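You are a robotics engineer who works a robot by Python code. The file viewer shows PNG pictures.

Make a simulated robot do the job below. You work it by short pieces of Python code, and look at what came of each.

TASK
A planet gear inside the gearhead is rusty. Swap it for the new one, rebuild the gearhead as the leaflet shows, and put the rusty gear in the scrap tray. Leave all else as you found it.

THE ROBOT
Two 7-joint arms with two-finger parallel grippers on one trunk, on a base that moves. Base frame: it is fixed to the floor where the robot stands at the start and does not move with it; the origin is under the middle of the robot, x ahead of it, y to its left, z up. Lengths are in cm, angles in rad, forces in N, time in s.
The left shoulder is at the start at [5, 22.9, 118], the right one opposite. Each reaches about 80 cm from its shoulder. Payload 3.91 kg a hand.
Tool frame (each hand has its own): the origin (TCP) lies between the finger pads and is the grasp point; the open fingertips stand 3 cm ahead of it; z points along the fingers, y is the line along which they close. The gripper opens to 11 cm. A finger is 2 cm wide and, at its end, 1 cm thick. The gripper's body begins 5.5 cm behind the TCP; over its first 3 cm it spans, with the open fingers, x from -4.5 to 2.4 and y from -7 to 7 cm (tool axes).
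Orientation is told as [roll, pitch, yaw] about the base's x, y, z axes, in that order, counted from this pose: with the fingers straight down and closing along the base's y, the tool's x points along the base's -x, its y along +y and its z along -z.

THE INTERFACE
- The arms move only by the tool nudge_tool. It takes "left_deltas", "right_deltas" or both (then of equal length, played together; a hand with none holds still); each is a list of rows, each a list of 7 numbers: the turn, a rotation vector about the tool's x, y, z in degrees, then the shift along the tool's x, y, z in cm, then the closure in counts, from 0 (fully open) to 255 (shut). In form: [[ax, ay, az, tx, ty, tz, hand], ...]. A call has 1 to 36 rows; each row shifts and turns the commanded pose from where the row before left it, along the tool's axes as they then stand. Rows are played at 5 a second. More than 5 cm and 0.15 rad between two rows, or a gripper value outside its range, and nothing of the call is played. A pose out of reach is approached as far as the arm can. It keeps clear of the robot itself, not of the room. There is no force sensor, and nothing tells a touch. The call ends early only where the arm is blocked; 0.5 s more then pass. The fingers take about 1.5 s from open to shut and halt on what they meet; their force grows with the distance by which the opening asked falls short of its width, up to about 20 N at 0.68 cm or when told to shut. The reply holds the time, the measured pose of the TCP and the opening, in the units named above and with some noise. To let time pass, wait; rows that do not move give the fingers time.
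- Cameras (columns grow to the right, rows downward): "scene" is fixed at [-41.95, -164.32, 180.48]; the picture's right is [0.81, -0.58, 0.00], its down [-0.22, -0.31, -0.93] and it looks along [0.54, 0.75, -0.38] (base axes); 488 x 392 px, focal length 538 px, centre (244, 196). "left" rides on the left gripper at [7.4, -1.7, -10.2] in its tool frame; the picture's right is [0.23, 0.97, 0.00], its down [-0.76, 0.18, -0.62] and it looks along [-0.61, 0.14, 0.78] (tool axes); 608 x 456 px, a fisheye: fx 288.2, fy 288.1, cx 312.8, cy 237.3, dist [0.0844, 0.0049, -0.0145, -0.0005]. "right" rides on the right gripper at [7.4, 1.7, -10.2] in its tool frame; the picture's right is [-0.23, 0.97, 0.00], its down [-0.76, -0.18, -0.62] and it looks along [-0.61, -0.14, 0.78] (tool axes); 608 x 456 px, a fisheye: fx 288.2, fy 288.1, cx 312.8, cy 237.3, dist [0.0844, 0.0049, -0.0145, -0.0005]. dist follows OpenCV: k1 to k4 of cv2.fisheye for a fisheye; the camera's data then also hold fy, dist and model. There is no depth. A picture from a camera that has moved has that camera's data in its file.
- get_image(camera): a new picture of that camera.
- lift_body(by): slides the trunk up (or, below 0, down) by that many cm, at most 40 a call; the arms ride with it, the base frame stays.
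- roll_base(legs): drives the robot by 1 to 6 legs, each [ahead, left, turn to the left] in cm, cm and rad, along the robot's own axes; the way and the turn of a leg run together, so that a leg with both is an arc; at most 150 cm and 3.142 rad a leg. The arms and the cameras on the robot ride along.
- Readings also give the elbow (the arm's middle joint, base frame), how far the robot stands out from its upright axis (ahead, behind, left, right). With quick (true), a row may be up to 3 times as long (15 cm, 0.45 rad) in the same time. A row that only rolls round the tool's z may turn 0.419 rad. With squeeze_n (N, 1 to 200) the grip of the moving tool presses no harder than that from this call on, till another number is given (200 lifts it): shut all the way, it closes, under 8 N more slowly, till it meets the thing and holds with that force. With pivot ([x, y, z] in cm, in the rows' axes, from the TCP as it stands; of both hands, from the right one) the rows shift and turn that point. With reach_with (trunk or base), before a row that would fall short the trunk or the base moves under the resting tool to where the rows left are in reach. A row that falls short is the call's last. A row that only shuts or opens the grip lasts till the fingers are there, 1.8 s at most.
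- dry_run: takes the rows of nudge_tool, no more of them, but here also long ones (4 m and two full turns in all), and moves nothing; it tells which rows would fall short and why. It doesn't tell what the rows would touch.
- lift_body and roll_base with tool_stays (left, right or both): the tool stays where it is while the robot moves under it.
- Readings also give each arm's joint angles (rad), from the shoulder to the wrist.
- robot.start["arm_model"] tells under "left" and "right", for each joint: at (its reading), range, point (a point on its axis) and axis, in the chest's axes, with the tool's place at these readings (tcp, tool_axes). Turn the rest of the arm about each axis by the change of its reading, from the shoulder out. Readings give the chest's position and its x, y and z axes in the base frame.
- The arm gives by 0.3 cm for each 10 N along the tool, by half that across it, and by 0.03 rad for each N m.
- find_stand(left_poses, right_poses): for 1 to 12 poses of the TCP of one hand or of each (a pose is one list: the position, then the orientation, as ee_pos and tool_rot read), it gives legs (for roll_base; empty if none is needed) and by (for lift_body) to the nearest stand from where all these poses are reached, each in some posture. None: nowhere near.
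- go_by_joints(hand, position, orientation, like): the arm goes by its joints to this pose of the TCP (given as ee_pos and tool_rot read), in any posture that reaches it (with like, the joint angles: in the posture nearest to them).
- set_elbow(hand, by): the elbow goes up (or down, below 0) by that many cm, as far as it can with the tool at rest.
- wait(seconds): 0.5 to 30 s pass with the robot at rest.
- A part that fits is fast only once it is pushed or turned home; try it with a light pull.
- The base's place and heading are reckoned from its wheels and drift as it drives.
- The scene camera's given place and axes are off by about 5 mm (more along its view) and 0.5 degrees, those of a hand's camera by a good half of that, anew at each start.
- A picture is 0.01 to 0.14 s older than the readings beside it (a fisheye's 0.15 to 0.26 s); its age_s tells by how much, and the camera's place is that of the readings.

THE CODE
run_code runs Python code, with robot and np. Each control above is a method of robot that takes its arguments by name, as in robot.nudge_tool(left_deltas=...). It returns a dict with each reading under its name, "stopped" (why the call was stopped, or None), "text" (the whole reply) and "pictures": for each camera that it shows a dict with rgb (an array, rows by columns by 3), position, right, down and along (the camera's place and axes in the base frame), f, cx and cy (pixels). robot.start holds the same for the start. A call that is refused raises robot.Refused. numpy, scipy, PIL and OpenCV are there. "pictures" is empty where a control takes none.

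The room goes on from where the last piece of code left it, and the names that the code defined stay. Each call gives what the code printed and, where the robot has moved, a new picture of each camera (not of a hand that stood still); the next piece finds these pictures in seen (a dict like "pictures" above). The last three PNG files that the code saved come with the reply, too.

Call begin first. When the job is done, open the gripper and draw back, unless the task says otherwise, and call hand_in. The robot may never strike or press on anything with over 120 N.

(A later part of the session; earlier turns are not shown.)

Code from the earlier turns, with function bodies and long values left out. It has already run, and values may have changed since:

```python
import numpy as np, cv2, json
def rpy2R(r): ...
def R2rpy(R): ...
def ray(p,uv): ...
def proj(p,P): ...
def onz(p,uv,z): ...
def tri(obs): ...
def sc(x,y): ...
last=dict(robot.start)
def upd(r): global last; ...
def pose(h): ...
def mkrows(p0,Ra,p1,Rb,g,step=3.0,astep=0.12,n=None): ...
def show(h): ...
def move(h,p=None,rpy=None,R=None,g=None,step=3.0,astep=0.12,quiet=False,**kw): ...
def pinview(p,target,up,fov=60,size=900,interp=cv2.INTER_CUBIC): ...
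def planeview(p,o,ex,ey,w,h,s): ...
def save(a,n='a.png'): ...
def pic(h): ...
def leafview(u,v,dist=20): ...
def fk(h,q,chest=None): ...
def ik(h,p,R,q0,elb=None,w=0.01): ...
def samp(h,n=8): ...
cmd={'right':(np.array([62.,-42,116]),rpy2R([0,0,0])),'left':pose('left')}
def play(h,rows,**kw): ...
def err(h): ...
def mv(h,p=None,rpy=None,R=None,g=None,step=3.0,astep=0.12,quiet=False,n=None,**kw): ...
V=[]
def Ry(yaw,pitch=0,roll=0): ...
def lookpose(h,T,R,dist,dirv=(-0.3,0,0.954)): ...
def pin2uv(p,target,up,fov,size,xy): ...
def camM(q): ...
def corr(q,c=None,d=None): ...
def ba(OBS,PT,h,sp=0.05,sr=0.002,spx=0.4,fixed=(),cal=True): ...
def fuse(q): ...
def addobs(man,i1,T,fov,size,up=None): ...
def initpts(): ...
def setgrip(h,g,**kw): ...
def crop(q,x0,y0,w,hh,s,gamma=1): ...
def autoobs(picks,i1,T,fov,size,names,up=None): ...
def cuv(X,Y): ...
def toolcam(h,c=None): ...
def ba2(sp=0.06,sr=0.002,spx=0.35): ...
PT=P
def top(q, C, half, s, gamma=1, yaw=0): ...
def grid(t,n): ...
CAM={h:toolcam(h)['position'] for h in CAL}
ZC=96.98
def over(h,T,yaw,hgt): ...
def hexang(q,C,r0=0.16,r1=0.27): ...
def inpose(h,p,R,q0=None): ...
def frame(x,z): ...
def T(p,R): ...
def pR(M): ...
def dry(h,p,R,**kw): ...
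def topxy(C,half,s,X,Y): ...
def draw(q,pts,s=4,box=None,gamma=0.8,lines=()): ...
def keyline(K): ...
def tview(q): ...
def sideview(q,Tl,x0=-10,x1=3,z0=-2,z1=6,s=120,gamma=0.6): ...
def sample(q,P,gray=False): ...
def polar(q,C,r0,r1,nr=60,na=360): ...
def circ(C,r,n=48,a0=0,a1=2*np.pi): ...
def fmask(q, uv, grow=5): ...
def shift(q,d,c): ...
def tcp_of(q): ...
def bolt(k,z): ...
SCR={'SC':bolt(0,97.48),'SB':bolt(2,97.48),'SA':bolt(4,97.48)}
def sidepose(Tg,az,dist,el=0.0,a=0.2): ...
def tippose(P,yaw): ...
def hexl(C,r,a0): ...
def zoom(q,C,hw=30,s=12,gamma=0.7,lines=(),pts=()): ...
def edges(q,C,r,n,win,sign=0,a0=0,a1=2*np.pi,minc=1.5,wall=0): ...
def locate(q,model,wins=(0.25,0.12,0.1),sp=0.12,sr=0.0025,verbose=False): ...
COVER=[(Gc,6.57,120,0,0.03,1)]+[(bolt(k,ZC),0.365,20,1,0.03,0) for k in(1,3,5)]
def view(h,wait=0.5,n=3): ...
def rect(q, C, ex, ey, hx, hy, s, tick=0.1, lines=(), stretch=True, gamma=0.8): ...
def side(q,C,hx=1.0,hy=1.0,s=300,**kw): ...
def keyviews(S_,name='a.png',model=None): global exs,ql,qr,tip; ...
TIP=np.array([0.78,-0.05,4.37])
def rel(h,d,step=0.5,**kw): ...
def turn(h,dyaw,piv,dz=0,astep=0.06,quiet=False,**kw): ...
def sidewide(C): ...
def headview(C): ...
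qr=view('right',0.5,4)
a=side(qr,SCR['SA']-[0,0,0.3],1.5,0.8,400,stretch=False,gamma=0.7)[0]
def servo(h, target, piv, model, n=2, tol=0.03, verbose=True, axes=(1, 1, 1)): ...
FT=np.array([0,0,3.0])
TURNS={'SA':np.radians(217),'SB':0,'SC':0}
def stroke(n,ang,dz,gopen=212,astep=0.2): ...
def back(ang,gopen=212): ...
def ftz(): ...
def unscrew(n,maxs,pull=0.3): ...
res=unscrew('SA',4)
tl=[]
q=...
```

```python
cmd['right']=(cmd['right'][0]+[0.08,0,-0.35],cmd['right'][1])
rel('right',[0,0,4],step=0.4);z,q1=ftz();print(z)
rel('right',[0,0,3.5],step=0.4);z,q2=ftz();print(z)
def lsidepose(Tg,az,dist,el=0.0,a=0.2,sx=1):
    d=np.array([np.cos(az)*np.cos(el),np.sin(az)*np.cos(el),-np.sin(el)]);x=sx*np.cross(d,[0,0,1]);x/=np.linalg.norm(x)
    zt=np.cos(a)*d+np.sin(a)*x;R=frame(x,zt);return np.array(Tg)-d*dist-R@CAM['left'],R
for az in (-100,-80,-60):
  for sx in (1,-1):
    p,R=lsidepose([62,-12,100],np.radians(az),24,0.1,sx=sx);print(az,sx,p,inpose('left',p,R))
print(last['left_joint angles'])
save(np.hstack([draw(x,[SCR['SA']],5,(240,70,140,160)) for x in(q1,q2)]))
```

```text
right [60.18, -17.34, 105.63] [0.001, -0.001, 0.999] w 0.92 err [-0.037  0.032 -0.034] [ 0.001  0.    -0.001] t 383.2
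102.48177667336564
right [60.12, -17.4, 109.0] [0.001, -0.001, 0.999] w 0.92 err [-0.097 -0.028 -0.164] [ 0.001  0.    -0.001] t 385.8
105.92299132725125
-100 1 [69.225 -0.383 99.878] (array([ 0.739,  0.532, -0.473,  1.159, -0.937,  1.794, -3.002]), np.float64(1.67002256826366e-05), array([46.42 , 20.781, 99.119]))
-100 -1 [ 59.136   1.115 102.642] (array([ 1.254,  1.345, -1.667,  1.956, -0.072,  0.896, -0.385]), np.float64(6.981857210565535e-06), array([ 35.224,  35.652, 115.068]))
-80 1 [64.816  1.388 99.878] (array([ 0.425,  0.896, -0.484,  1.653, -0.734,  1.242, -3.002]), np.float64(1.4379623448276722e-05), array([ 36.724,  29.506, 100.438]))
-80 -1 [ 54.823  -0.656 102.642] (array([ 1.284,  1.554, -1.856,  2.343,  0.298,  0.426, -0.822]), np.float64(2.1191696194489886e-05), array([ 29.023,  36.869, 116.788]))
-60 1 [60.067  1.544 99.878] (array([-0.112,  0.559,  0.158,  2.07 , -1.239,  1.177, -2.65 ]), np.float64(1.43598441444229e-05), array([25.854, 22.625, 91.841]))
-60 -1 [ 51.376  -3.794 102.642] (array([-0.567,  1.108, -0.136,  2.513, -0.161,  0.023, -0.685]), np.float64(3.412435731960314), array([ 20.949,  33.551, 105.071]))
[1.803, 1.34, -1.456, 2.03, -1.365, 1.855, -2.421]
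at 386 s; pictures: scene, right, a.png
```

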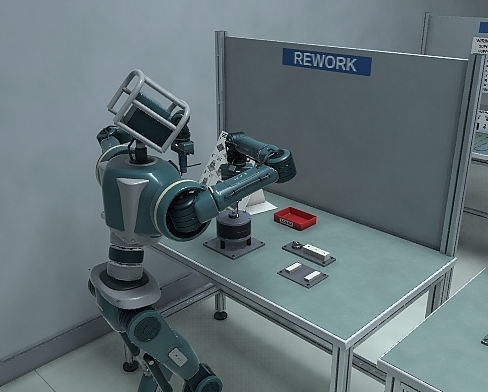

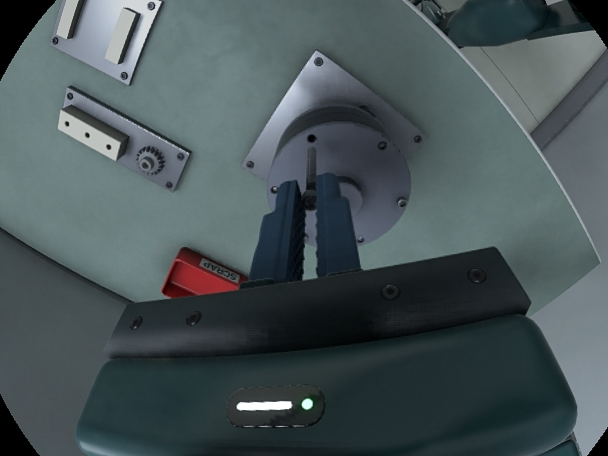

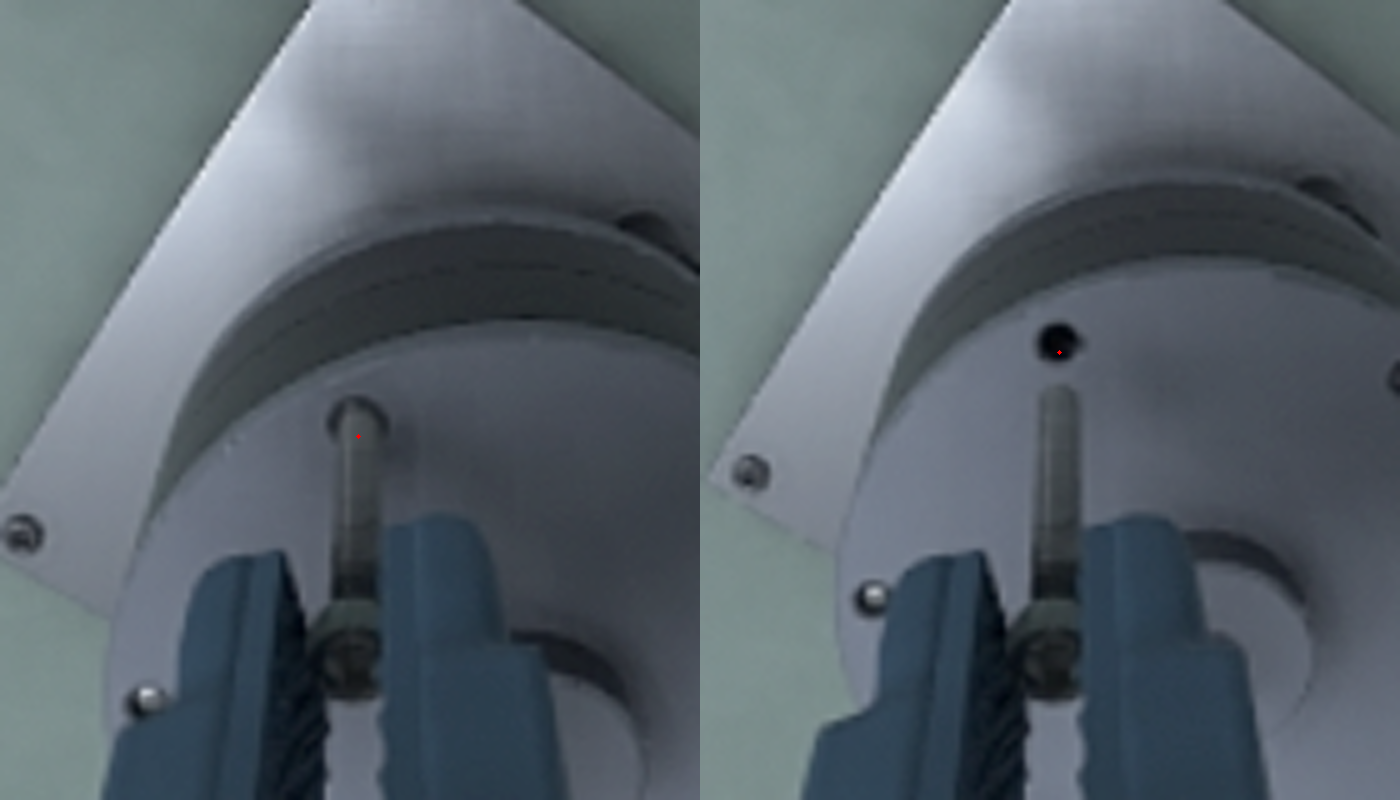

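```python
mv('right',R=Ry(-0.17),astep=0.14,quiet=True)
p,R=lsidepose([61.5,-12,101],np.radians(-100),24,0.05,sx=-1);LSIDE=(p,R)
mv('left',p+[0,6,4],R=R,quiet=True);mv('left',p,step=2)
ql=view('left');Tr=T(*tcp_of(locate(view('right'),COVER)))
def sideview(q,Tl,x0=-3,x1=3,z0=0,z1=14,s=90,gamma=0.6):
    a=planeview(q,(Tl@[x1,0,z0,1])[:3],-Tl[:3,0],Tl[:3,2],x1-x0,z1-z0,s);return (255*(a/255.)**gamma).astype(np.uint8)
save(sideview(ql,Tr))
```

```text
!! time: 390.4
left_ee_pos: [58.54, 15.28, 109.15]
left_tool_rot: [0.212, -0.54, -0.7]
left_gripper_width: 0.45
left_joint angles: [1.726, 1.658, -1.422, 2.391, -1.609, 1.267, -3.012]
left_elbow: [25.84, 36.77, 118.39]
left hand out of reach, approached as far as the arm can: row 8 (row 8: joint 7 at its end (1 is at the shoulder); short by 0.3 cm and 0.087 rad)
right_ee_pos: [60.29, -17.44, 108.91]
right_tool_rot: [-0.003, -0.001, -0.169]
right_gripper_width: 0.92
right_joint angles: [2.019, 0.276, -1.751, 1.772, -1.155, 1.445, -1.548]
right_elbow: [54.44, -46.53, 130.89]
left joints allow a tur
left [58.54, 15.28, 109.15] [0.212, -0.54, -0.7] w 0.45 err [-0.116  8.05   2.132] [-0.022  1.569  1.647] t 390.4
left [59.7, 11.09, 103.37] [0.214, -0.54, -0.699] w 0.45 err [1.044 9.86  0.352] [-0.023  1.568  1.649] t 391.8
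at 393 s; pictures: scene, right, left, a.png
```

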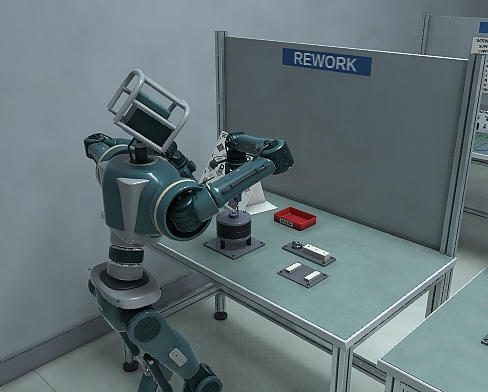

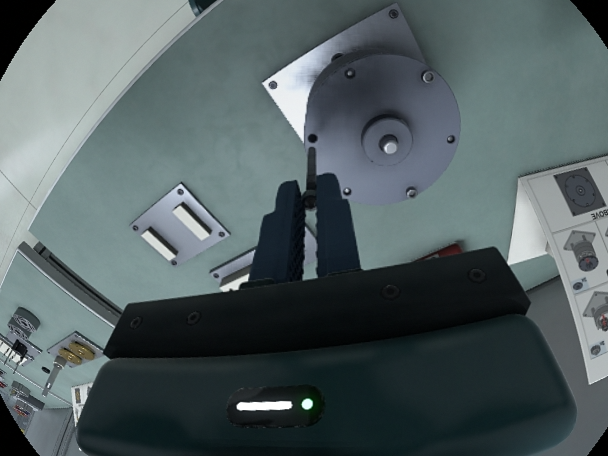

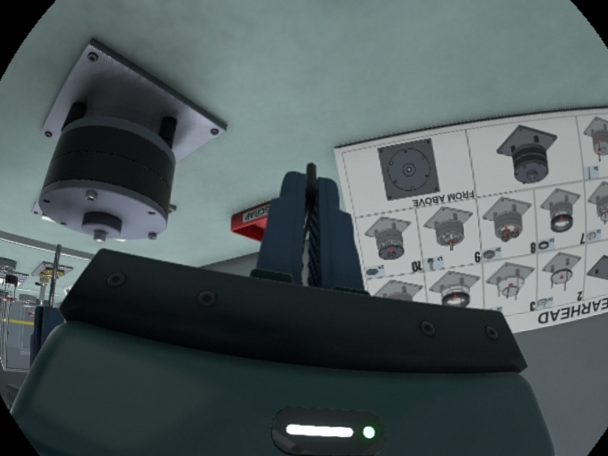

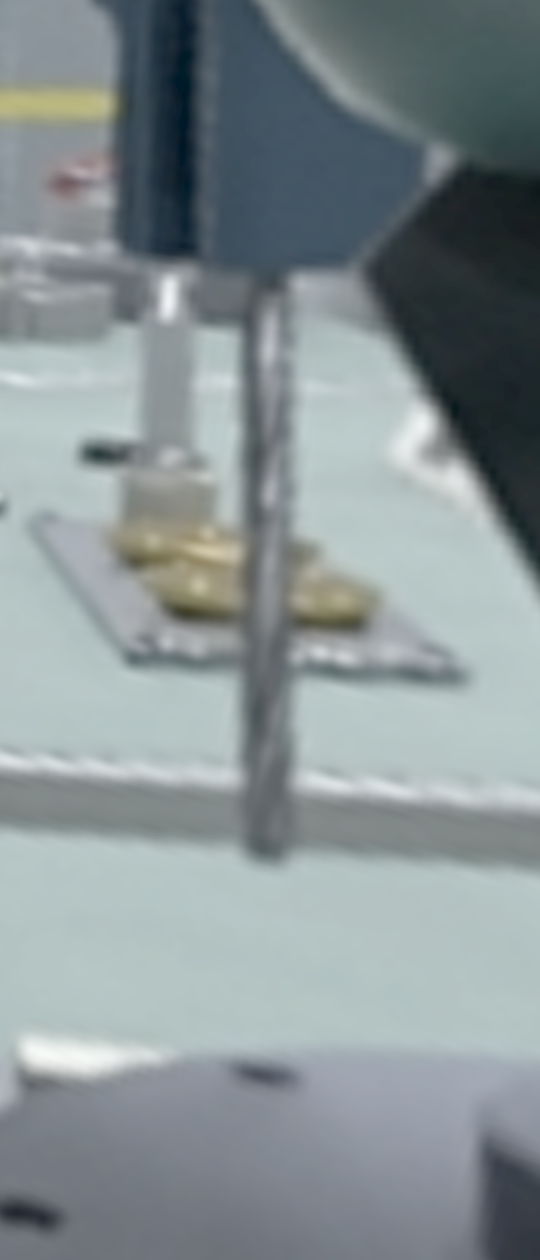

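```python
class Short(Exception): pass
def play(h,rows,**kw):
    for i in range(0,len(rows),36):
        r=upd(robot.nudge_tool(**{h+'_deltas':rows[i:i+36]},**kw))
        if r['stopped'] or 'short' in r['text']:
            cmd[h]=pose(h);raise Short(r['text'])
    return r,True
def resync(h): cmd[h]=pose(h)
resync('left')
mv('left',[58,18,110],quiet=True);mv('left',R=Ry(0))
print(last['left_joint angles'])
# screw tip in the right tool frame, from the own camera
qr=view('right');tq=tview(qr)
ST=np.array([0,0,9.58])
a=draw(tq,[ST],12,(285,130,50,80),0.7,lines=[circ(ST,0.3),circ([0,0,2.6],0.5),circ([0,0,2.0],0.5)])
H=[PT['H1'].copy(),PT['H2'].copy(),PT['H3'].copy()]
for x in H: x[2]=88.3
rel('right',[0,0,2],step=2,quiet=True)
mv('right',[*H[2][:2],111],R=Ry(0),quiet=True);mv('right',H[2]+[0,0,9.58+2.5],step=2);print(last['right_joint angles'])
q=view('right')
save(a,'a.png');save(np.hstack([top(q,x,1,250) for x in H]),'b.png')
```

```text
Traceback (most recent call last):
  File "code52", line 11, in <module>
    mv('left',[58,18,110],quiet=True);mv('left',R=Ry(0))
    ~~^^^^^^^^^^^^^^^^^^^^^^^^^^^^^^^
  File "code14", line 16, in mv
    r,ok=play(h,mkrows(p0,Ra,p1,Rb,grip[h],step,astep,n),**kw)
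         ~~~~^^^^^^^^^^^^^^^^^^^^^^^^^^^^^^^^^^^^^^^^^^^^^^^^^
  File "code52", line 7, in play
    cmd[h]=pose(h);raise Short(r['text'])
                   ^^^^^^^^^^^^^^^^^^^^^^
Short: time: 393.9
left_ee_pos: [58.76, 15.39, 107.49]
left_tool_rot: [0.213, -0.54, -0.699]
left_gripper_width: 0.45
left_joint angles: [1.637, 1.672, -1.429, 2.396, -1.672, 1.194, -3.014]
left_elbow: [25.86, 36.75, 118.97]
left hand out of reach, approached as far as the arm can: row 3 (row 3: joint 7 at its end (1 is at the shoulder); short by 1.3 cm and 0.0 rad)
right_ee_pos: [60.26, -17.43, 108.94]
right_tool_rot: [-0.005, -0.001, -0.169]
right_gripper_width: 0.92
right_joint angles: [2.012, 0.276, -1.758, 1.777, -1.164, 1.436, -1.545]
right_elbow: [54.23, -46.85, 131.26]
left joints allow a turn about the tool's z of: [0.0, -5.934]
trunk travel left (down, up): [-40.2, 10.1]
robot x, y, heading: [21.87, -16.85, -0.007]
stands out: [43.3, 29.5, 60.2, 35.0]
chest position: [21.76, -17.02, 118.65]
chest axes: [[1.0, -0.0034, -0.0001], [0.0034, 1.0, 0.0], [0.0001, 0.0, 1.0]]
at 394 s; pictures: scene, left
```

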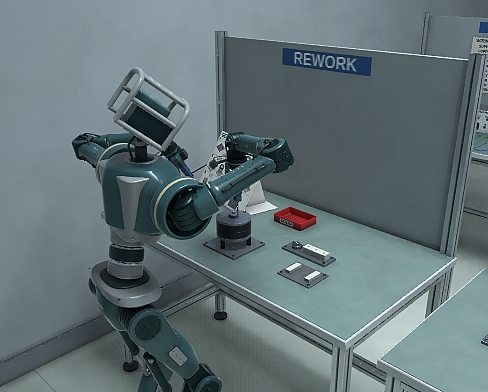

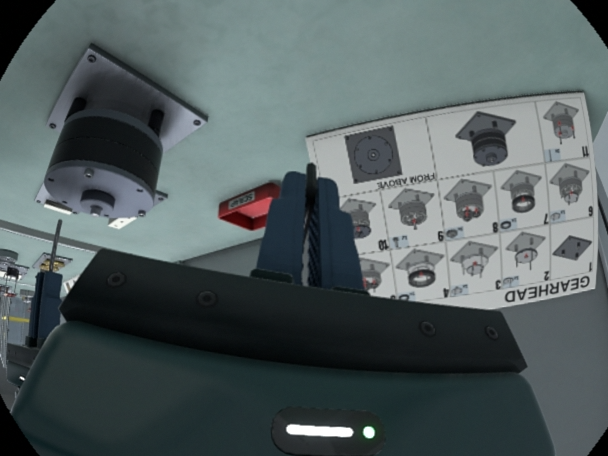

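```python
def goj(h,p,R,like=None):
    if like is None: like=last[h+'_joint angles']
    qq,e,el=ik(h,np.array(p,float),R,np.array(like));assert e<0.1,(qq,e)
    r=upd(robot.go_by_joints(hand=h,position=[float(x) for x in p],orientation=[float(x) for x in R2rpy(R)],like=[float(x) for x in qq]))
    cmd[h]=(np.array(p,float),R);print(h,'err',*err(h),last[h+'_joint angles'])
goj('left',[58,18,110],Ry(0),[1.803,1.34,-1.456,2.03,-1.365,1.855,-2.421])
qr=view('right');tq=tview(qr)
ST=np.array([0,0,9.58])
a=draw(tq,[ST],12,(285,130,50,80),0.7,lines=[circ(ST,0.3),circ([0,0,2.6],0.5),circ([0,0,2.0],0.5)])
H=[PT['H1'].copy(),PT['H2'].copy(),PT['H3'].copy()]
for x in H: x[2]=88.3
rel('right',[0,0,2],step=2,quiet=True)
mv('right',[*H[2][:2],111],R=Ry(0),quiet=True);mv('right',H[2]+[0,0,9.58+2.5],step=2);print(last['right_joint angles'])
q=view('right')
save(a,'a.png');save(np.hstack([top(q,x,1,250) for x in H]),'b.png')
```

```text
left err [0.04 0.05 0.03] [-0.002  0.003 -0.003] [1.682, 1.349, -1.339, 2.047, -1.384, 1.862, -2.412]
right [81.34, -41.34, 100.37] [0.002, -0.002, -0.004] w 0.92 err [-0.004 -0.069 -0.01 ] [ 0.002 -0.002 -0.004] t 401.5
[1.74, 0.52, -1.864, 1.051, -1.337, 1.464, -2.646]
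at 402 s; pictures: scene, right, left, a.png, b.png
```

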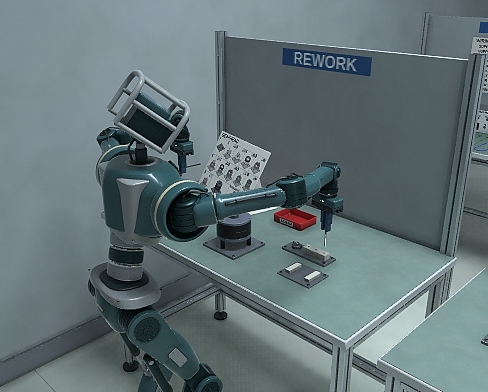

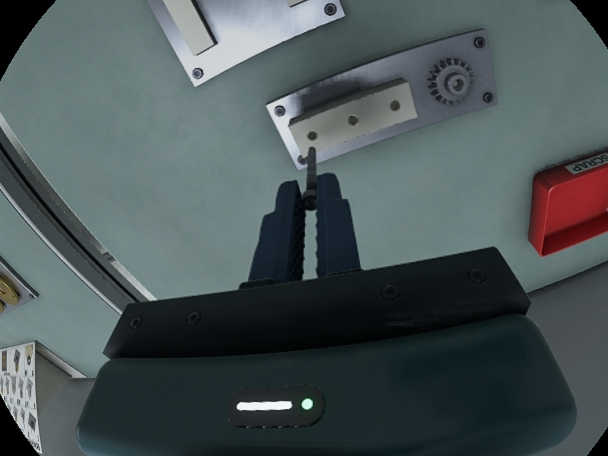

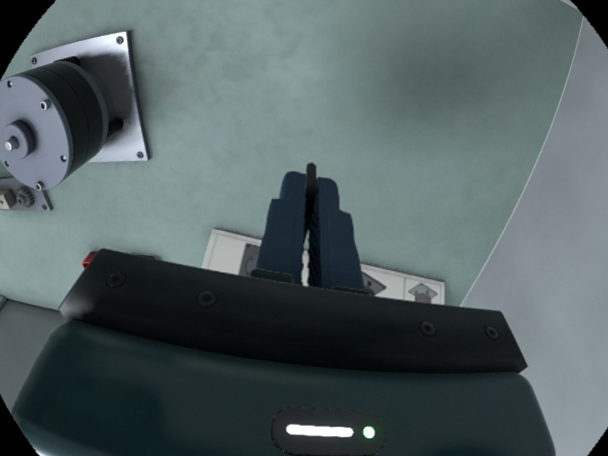

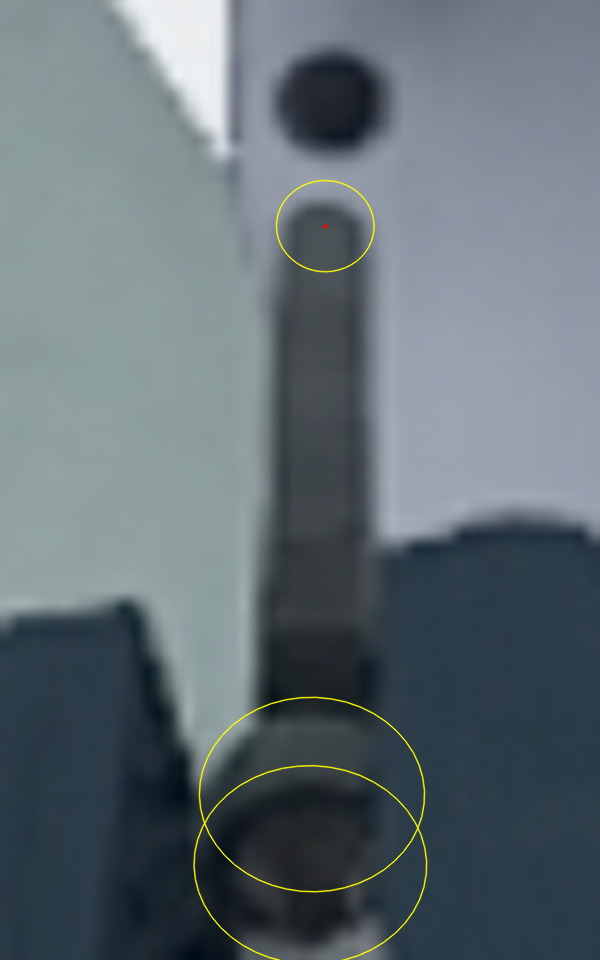

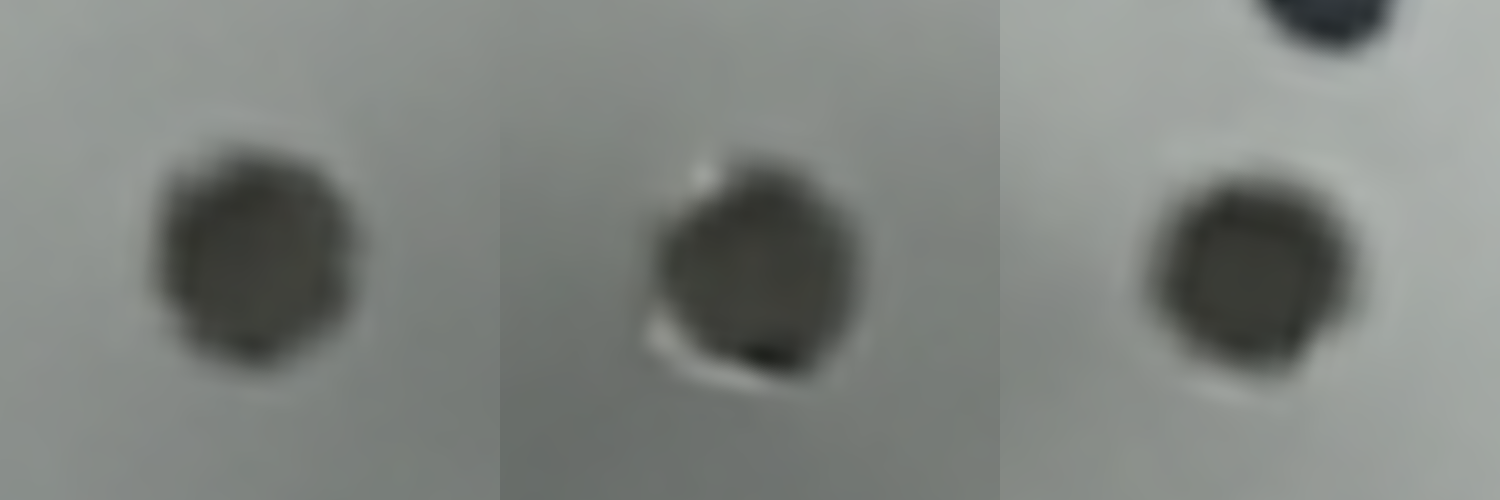

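```python
ST=np.array([-0.06,-0.02,9.58])
BLOCK=[(x,0.41,24,1,0.03,0) for x in H]
def servo(h,target,piv,model,n=2,tol=0.03,verbose=True,axes=(1,1,1),gain=0.8):
    for i in range(n+1):
        q=locate(view(h,n=2),model);p,R=tcp_of(q);e=(p+R@piv-target)*axes
        if verbose: print('servo err',e)
        if np.abs(e).max()<tol or i==n: break
        rel(h,-gain*e,quiet=True)
    return q,e
rel('right',[0,0,-1.3],quiet=True)
q,e=servo('right',H[2]+[0,0,1.2],ST,BLOCK,n=3,tol=0.04)
tl=[zoom(q,H[2],30,8,lines=[circ(H[2],0.41)])]
B2=BLOCK[:2]
rel('right',[0,0,-0.9],step=0.2,quiet=True)
q,e=servo('right',H[2]+[0,0,0.3],ST,B2,n=2,tol=0.05,axes=(1,1,0));tl.append(zoom(q,H[2],30,8,lines=[circ(H[2],0.41)]))
rel('right',[0,0,-0.8],step=0.1)
q,e=servo('right',H[2],ST,B2,n=0);tl.append(zoom(q,H[2],30,8,lines=[circ(H[2],0.41)]))
save(np.hstack(tl))
```

```text
servo err [0.091 0.006 0.086]
servo err [0.024 0.037 0.009]
servo err [ 0.013 -0.096 -0.   ]
servo err [ 0.011  0.029 -0.   ]
right [81.12, -41.37, 97.35] [0.002, -0.002, -0.004] w 0.92 err [-0.141 -0.171  0.039] [ 0.002 -0.002 -0.004] t 409.2
servo err [-0.005  0.042 -0.497]
at 410 s; pictures: scene, right, a.png
```

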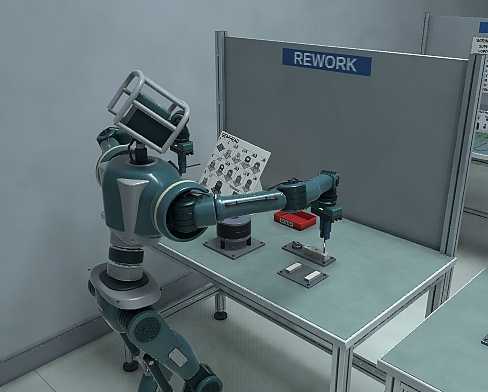

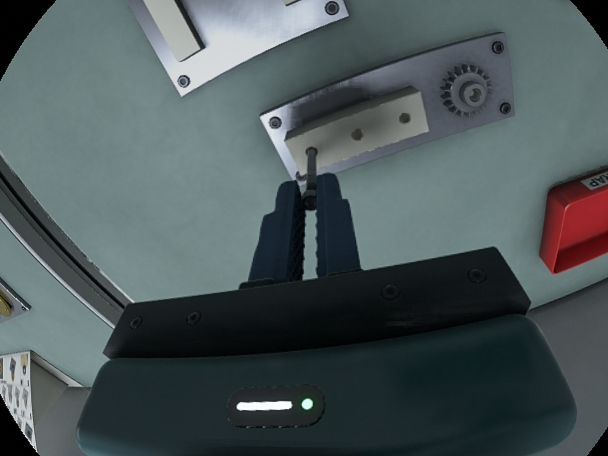

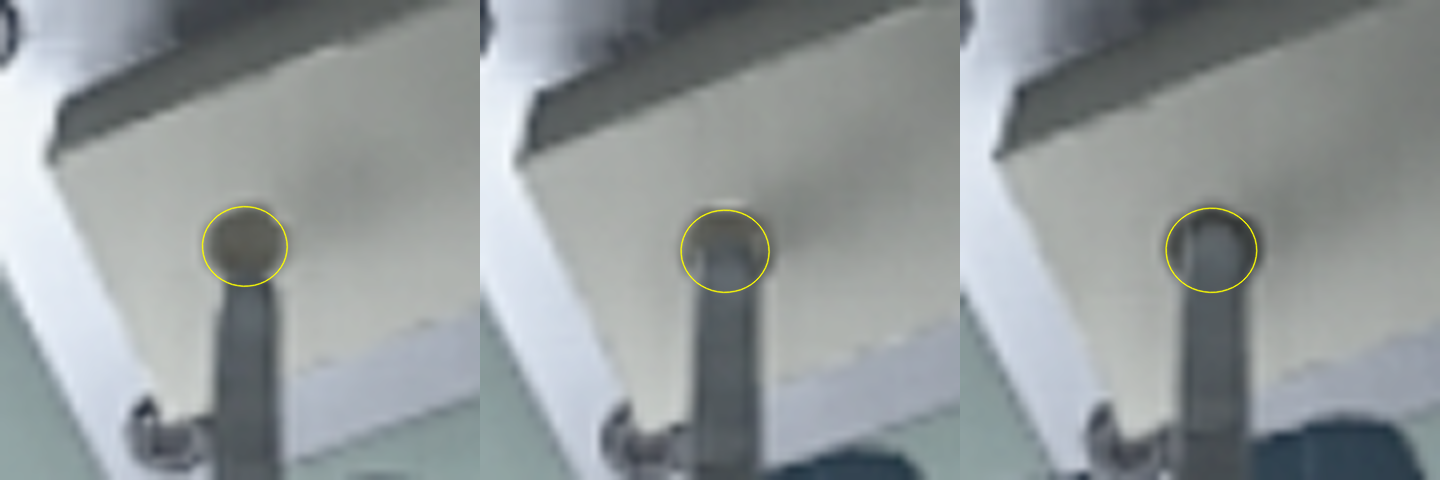

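```python
tl=[]
for i in range(8):
    rel('right',[0,0,-0.3],step=0.1,quiet=True);q,e=servo('right',H[2],ST,B2,n=0,verbose=False);print(e,err('right')[0],last['right_gripper_width'])
    tl.append(crop(q,290,130,44,90,5,0.7))
    if i and e[2]>ze-0.15: break
    ze=e[2]
save(np.hstack(tl))
```

```text
[ 0.029  0.068 -0.873] [-0.151 -0.111 -0.131] 0.92
[-0.099  0.098 -1.165] [-0.131 -0.031  0.029] 0.92
[-0.091  0.091 -1.454] [-0.171 -0.001  0.039] 0.92
[-0.019  0.035 -1.705] [ 0.059 -0.121  0.099] 0.92
[-0.031  0.048 -2.047] [-0.021 -0.111  0.019] 0.92
[-0.028  0.053 -2.356] [-0.111  0.059  0.079] 0.92
[ 0.051  0.083 -2.466] [-0.101  0.079  0.379] 0.92
at 419 s; pictures: scene, right, a.png
```

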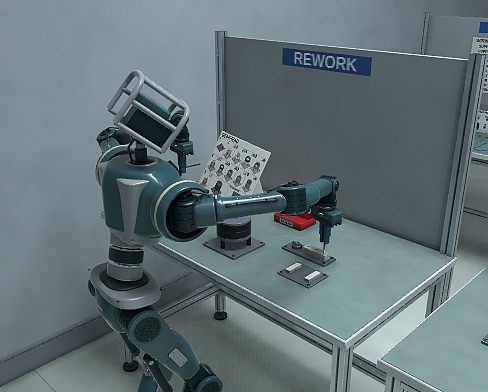

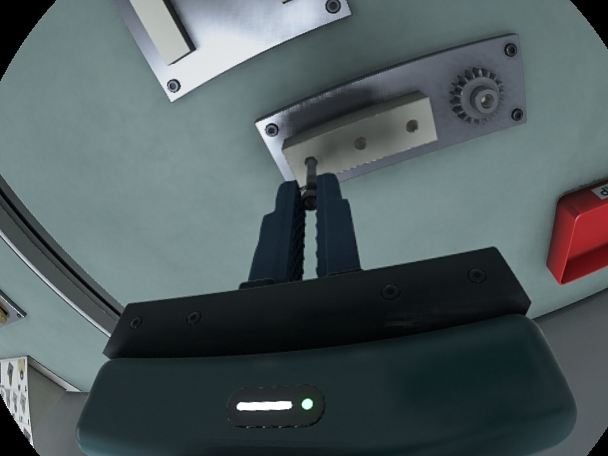

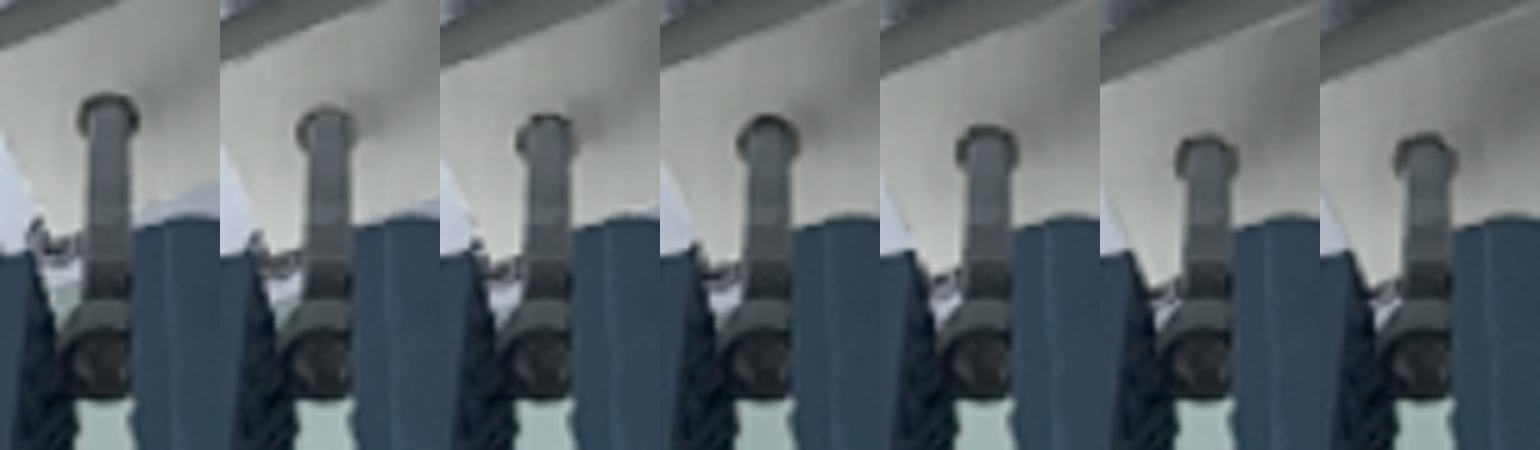

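```python
rel('right',[0,0,0.2],quiet=True);setgrip('right',205)
rel('right',[0,0,3],step=1);q=view('right')
save(zoom(q,H[2]+[0,0,3],50,8))
mv('right',[72,-36,108],R=Ry(-0.3),quiet=True)
p,R=sidepose(SCR['SC'],np.radians(100),24,0.05);print(p,inpose('right',p,R))
p,R=sidepose(SCR['SB'],np.radians(100),30,0.05);print(p,inpose('right',p,R))
```

```text
right [81.13, -41.43, 98.3] [0.002, -0.004, -0.004] w 2.2 err [-0.131 -0.231 -0.111] [ 0.002 -0.004 -0.004] t 422.1
[ 65.017 -23.541 100.129] (array([ 0.999,  0.916, -1.369,  1.772, -0.248,  0.7  , -0.235]), np.float64(6.804364225443975e-06), array([ 43.821, -63.418, 107.243]))
[ 56.569 -25.839 100.428] (array([ 0.992,  1.154, -1.491,  2.083, -0.113,  0.603, -0.425]), np.float64(9.115233277334598e-06), array([ 38.523, -67.547, 110.238]))
at 424 s; pictures: scene, right, a.png
```

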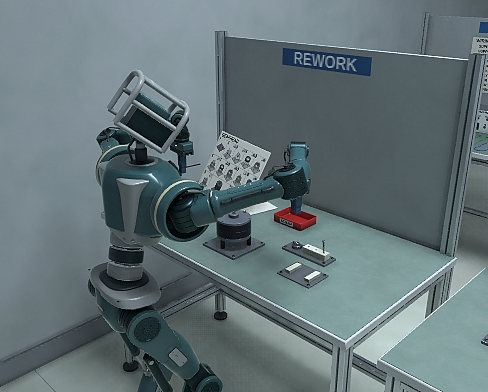

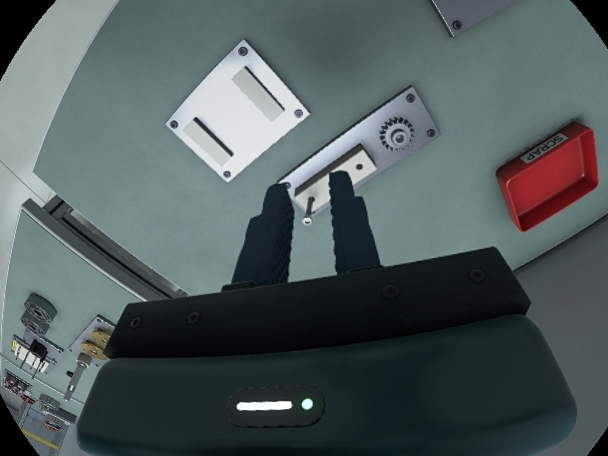

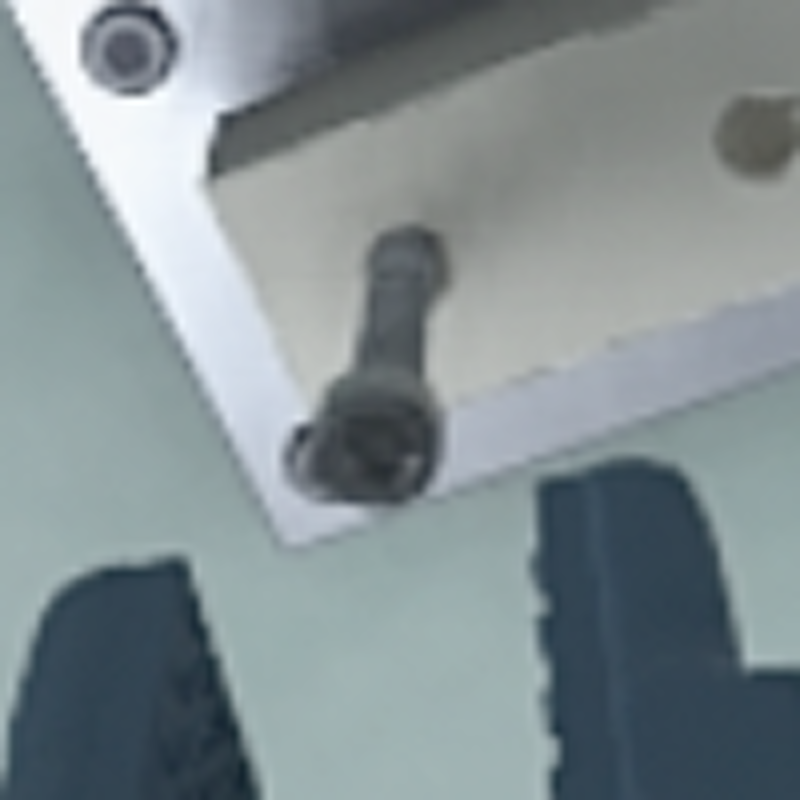

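```python
kref=[q for q in V if q['h']=='left' and 0.4<q['w']<0.5]
qn=view('left')
print(len(kref));save(np.hstack([crop(x,290,150,44,50,12,0.7) for x in(kref[0],kref[1],qn)]),'b.png')
p,R=sidepose(SCR['SC'],np.radians(100),24,0.05);RSIDE=R
mv('right',[66,-36,108],R=Ry(-1.5),quiet=True)
setgrip('right',255)
mv('right',p+[0,-6,4],R=R,quiet=True);mv('right',p,step=2)
def hover(n,yaw,model=None,h=0.18):
    S_=SCR[n];p,R=tippose(S_+[0,0,6],yaw);mv('left',p,R=R,quiet=True,astep=0.14)
    p,R=tippose(S_+[0,0,0.7],yaw);mv('left',p,step=1.5,quiet=True)
    servo('left',S_+[0,0,0.7],TIP,model or COVER,n=1,tol=0.04)
    rel('left',[0,0,h-0.7],step=0.2,quiet=True)
    return servo('left',S_+[0,0,h],TIP,model or COVER,n=4,tol=0.03)
COVER_A=COVER+[(bolt(4,ZC),0.365,20,1,0.03,0)]
hover('SC',np.radians(13),COVER_A)
keyviews(SCR['SC'],model=COVER_A)
```

```text
9
right [65.1, -23.62, 100.12] [-1.52, 0.008, 3.113] w 0.0 err [ 0.083 -0.079 -0.009] [-0.002  0.002 -0.003] t 433.5
servo err [ 0.025 -0.132 -0.091]
servo err [-0.001  0.093  0.034]
servo err [-0.041  0.029  0.039]
servo err [0.018 0.109 0.036]
servo err [ 0.037 -0.032  0.022]
servo err [ 0.041 -0.021  0.024]
servo err [-0.017  0.047 -0.003]
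locate [0.    0.012 0.013] [ 0.015  0.097 -0.107] [64, 20, 0, 19, 0] med 0.39
tip-screw by left [-0.021  0.041  0.174] tool [ 0.011  0.044 -0.174] err [ 0.122 -0.051 -0.027] [-0.001 -0.001 -0.004] w 0.45
side ex [ 0.985  0.173 -0.   ]
at 445 s; pictures: scene, right, left, b.png, a.png
```

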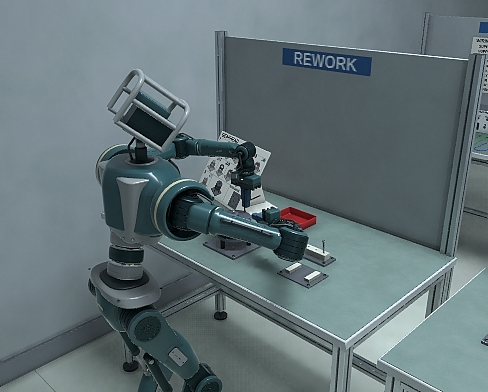

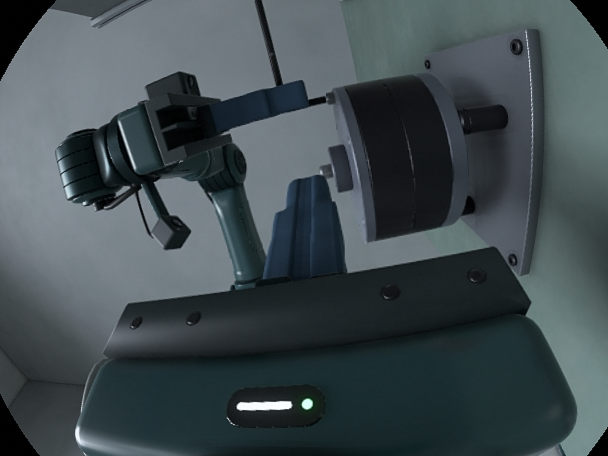

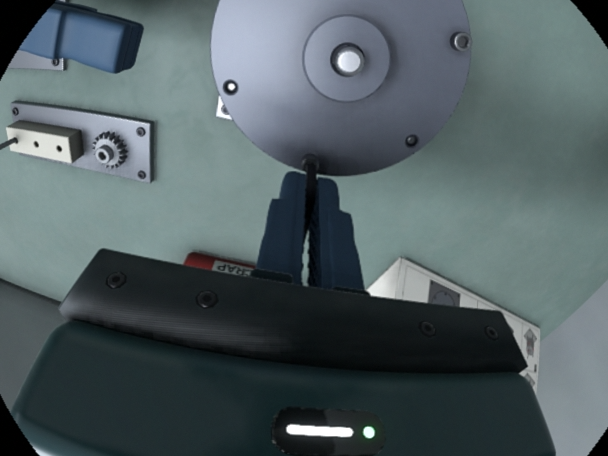

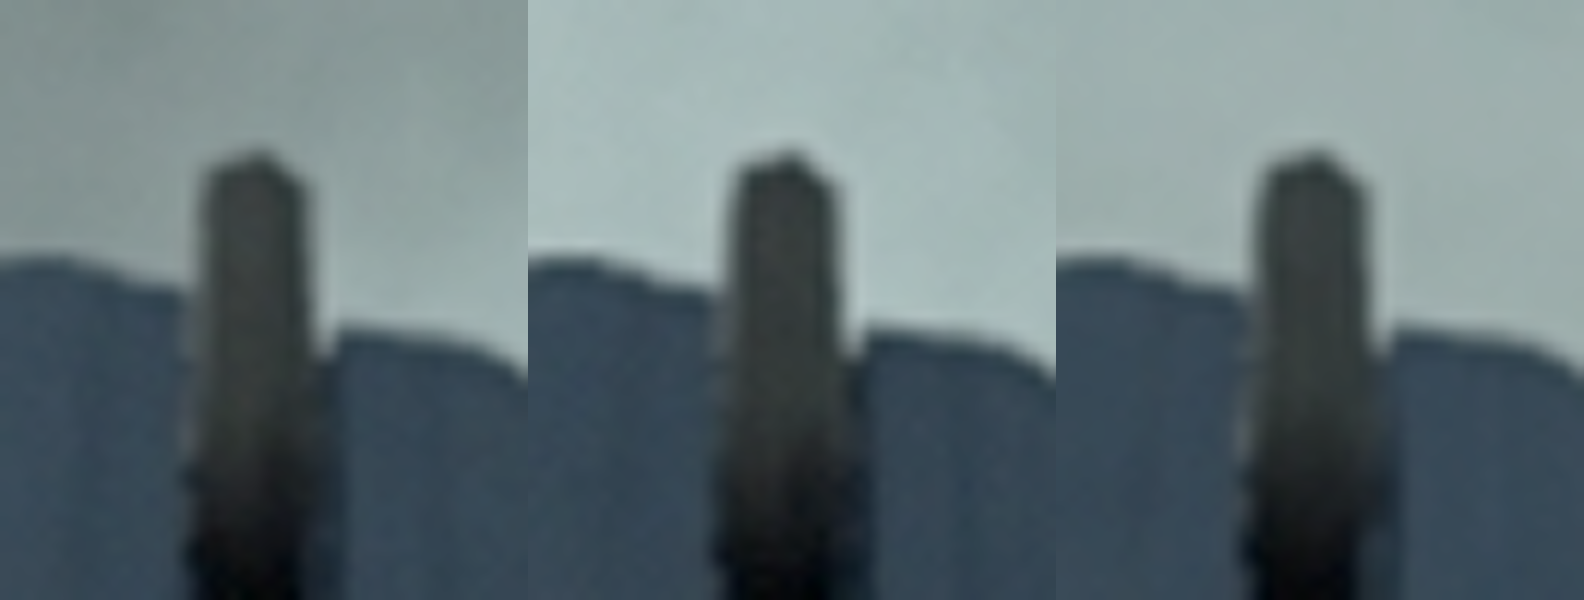

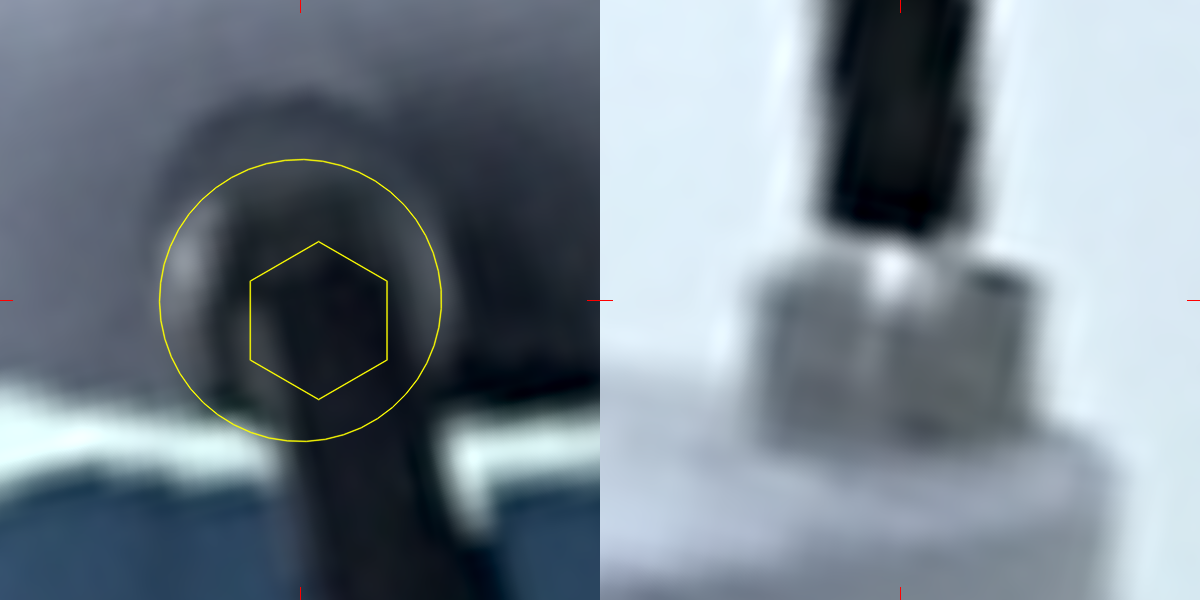

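```python
def tipnow(S_,model):
    q=locate(view('left',n=2),model);p,R=tcp_of(q);return p+R@TIP-S_,q
def insert(n,model,depth=0.31):
    e,q=tipnow(SCR[n],model)
    rel('left',[-0.5*e[0],-0.5*e[1],-e[2]-0.1],step=0.08,quiet=True)
    e,q=tipnow(SCR[n],model);print('part way',e)
    rel('left',[0,0,-(depth-0.1)],step=0.07,quiet=True)
    e,q=tipnow(SCR[n],model);print('in',e,'err',err('left')[0],'w',last['left_gripper_width']);return e[2]<-0.2
ok=insert('SC',COVER_A)
tl=[sidewide(SCR['SC'])]
if ok:
    for i in range(8): turn('left',0.07,TIP,astep=0.03)
    tl.append(sidewide(SCR['SC']))
    turn('left',2.04,TIP,dz=0.02,astep=0.08);tl.append(sidewide(SCR['SC']))
save(np.hstack(tl))
```

```text
part way [-0.033 -0.04  -0.166]
in [-0.027 -0.025 -0.258] err [-0.036 -0.124  0.105] w 0.45
yaw 0.297 err [-0.049 -0.125  0.105] [-0.751 -4.409 -3.897] w 0.45 q7 -1.651
yaw 0.367 err [-0.068  0.004  0.155] [ 1.784 -4.671 -3.893] w 0.45 q7 -1.581
yaw 0.437 err [-0.073  0.005  0.155] [ 0.354 -3.142 -5.894] w 0.45 q7 -1.511
yaw 0.507 err [-0.035 -0.112  0.095] [-3.011 -2.816  0.105] w 0.45 q7 -1.438
yaw 0.577 err [-0.024 -0.117  0.095] [-1.086  1.68  -5.893] w 0.45 q7 -1.375
yaw 0.647 err [ 0.1   -0.089  0.075] [-7.591 -3.222 -0.885] w 0.45 q7 -1.3
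yaw 0.717 err [ 0.097 -0.13   0.075] [ 1.103 -4.334 -7.897] w 0.45 q7 -1.232
yaw 0.787 err [-0.023 -0.087  0.035] [1.411 1.417 1.107] w 0.45 q7 -1.155
yaw 2.827 err [-0.07  -0.063  0.015] [ 1.617 -4.731  1.113] w 0.45 q7 0.932
at 462 s; pictures: scene, left, a.png
```

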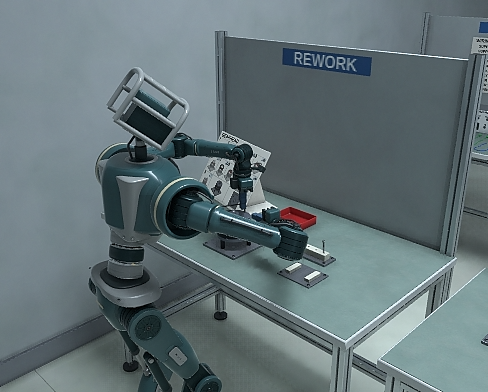

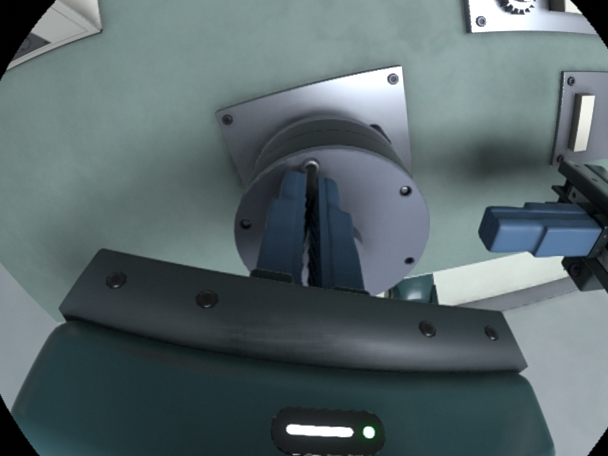

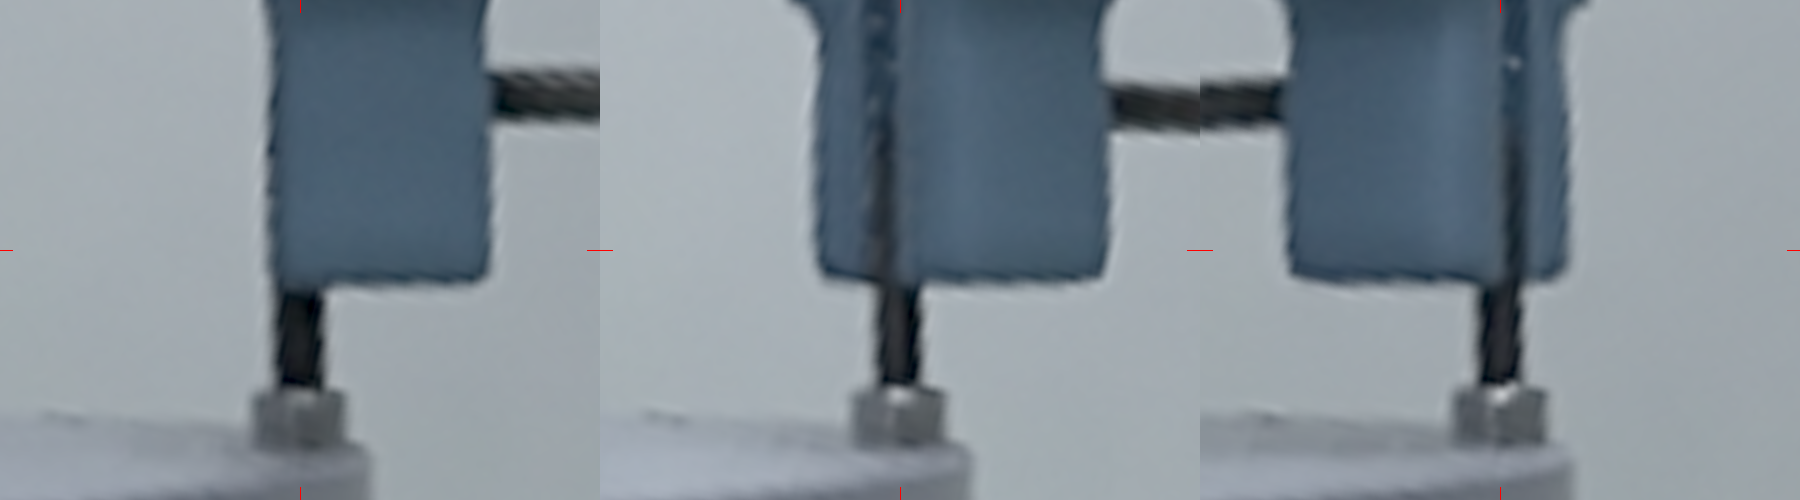

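```python
TURNS['SC']=2.6-0.14
def keyout():
    turn('left',-0.05,TIP,quiet=True);rel('left',[0,0,0.6],step=0.2,quiet=True);rel('left',[0,0,4],step=1.5,quiet=True)
keyout()
p,R=sidepose(SCR['SB'],np.radians(95),29,0.03);mv('right',p,R=R,step=2)
hover('SB',np.radians(73),COVER_A)
keyviews(SCR['SB'],model=COVER_A)
```

```text
right [54.97, -24.7, 100.02] [-1.541, 0.011, 3.024] w 0.0 err [ 0.089 -0.055 -0.02 ] [-0.001 -0.005 -0.005] t 465.9
servo err [ 0.105 -0.004 -0.089]
servo err [ 0.022  0.048 -0.074]
servo err [-0.02  -0.002 -0.076]
servo err [-0.017 -0.013  0.045]
servo err [-0.008 -0.006 -0.081]
servo err [-0.013 -0.004  0.016]
locate [-0.006  0.015 -0.122] [-0.171  0.715 -0.17 ] [73, 18, 20, 17, 0] med 0.34
tip-screw by left [-0.014 -0.004  0.184] tool [ 0.008  0.012 -0.184] err [ 0.034 -0.104 -0.121] [0.006 0.002 0.005] w 0.45
side ex [ 0.996  0.089 -0.   ]
at 476 s; pictures: scene, right, left, a.png
```

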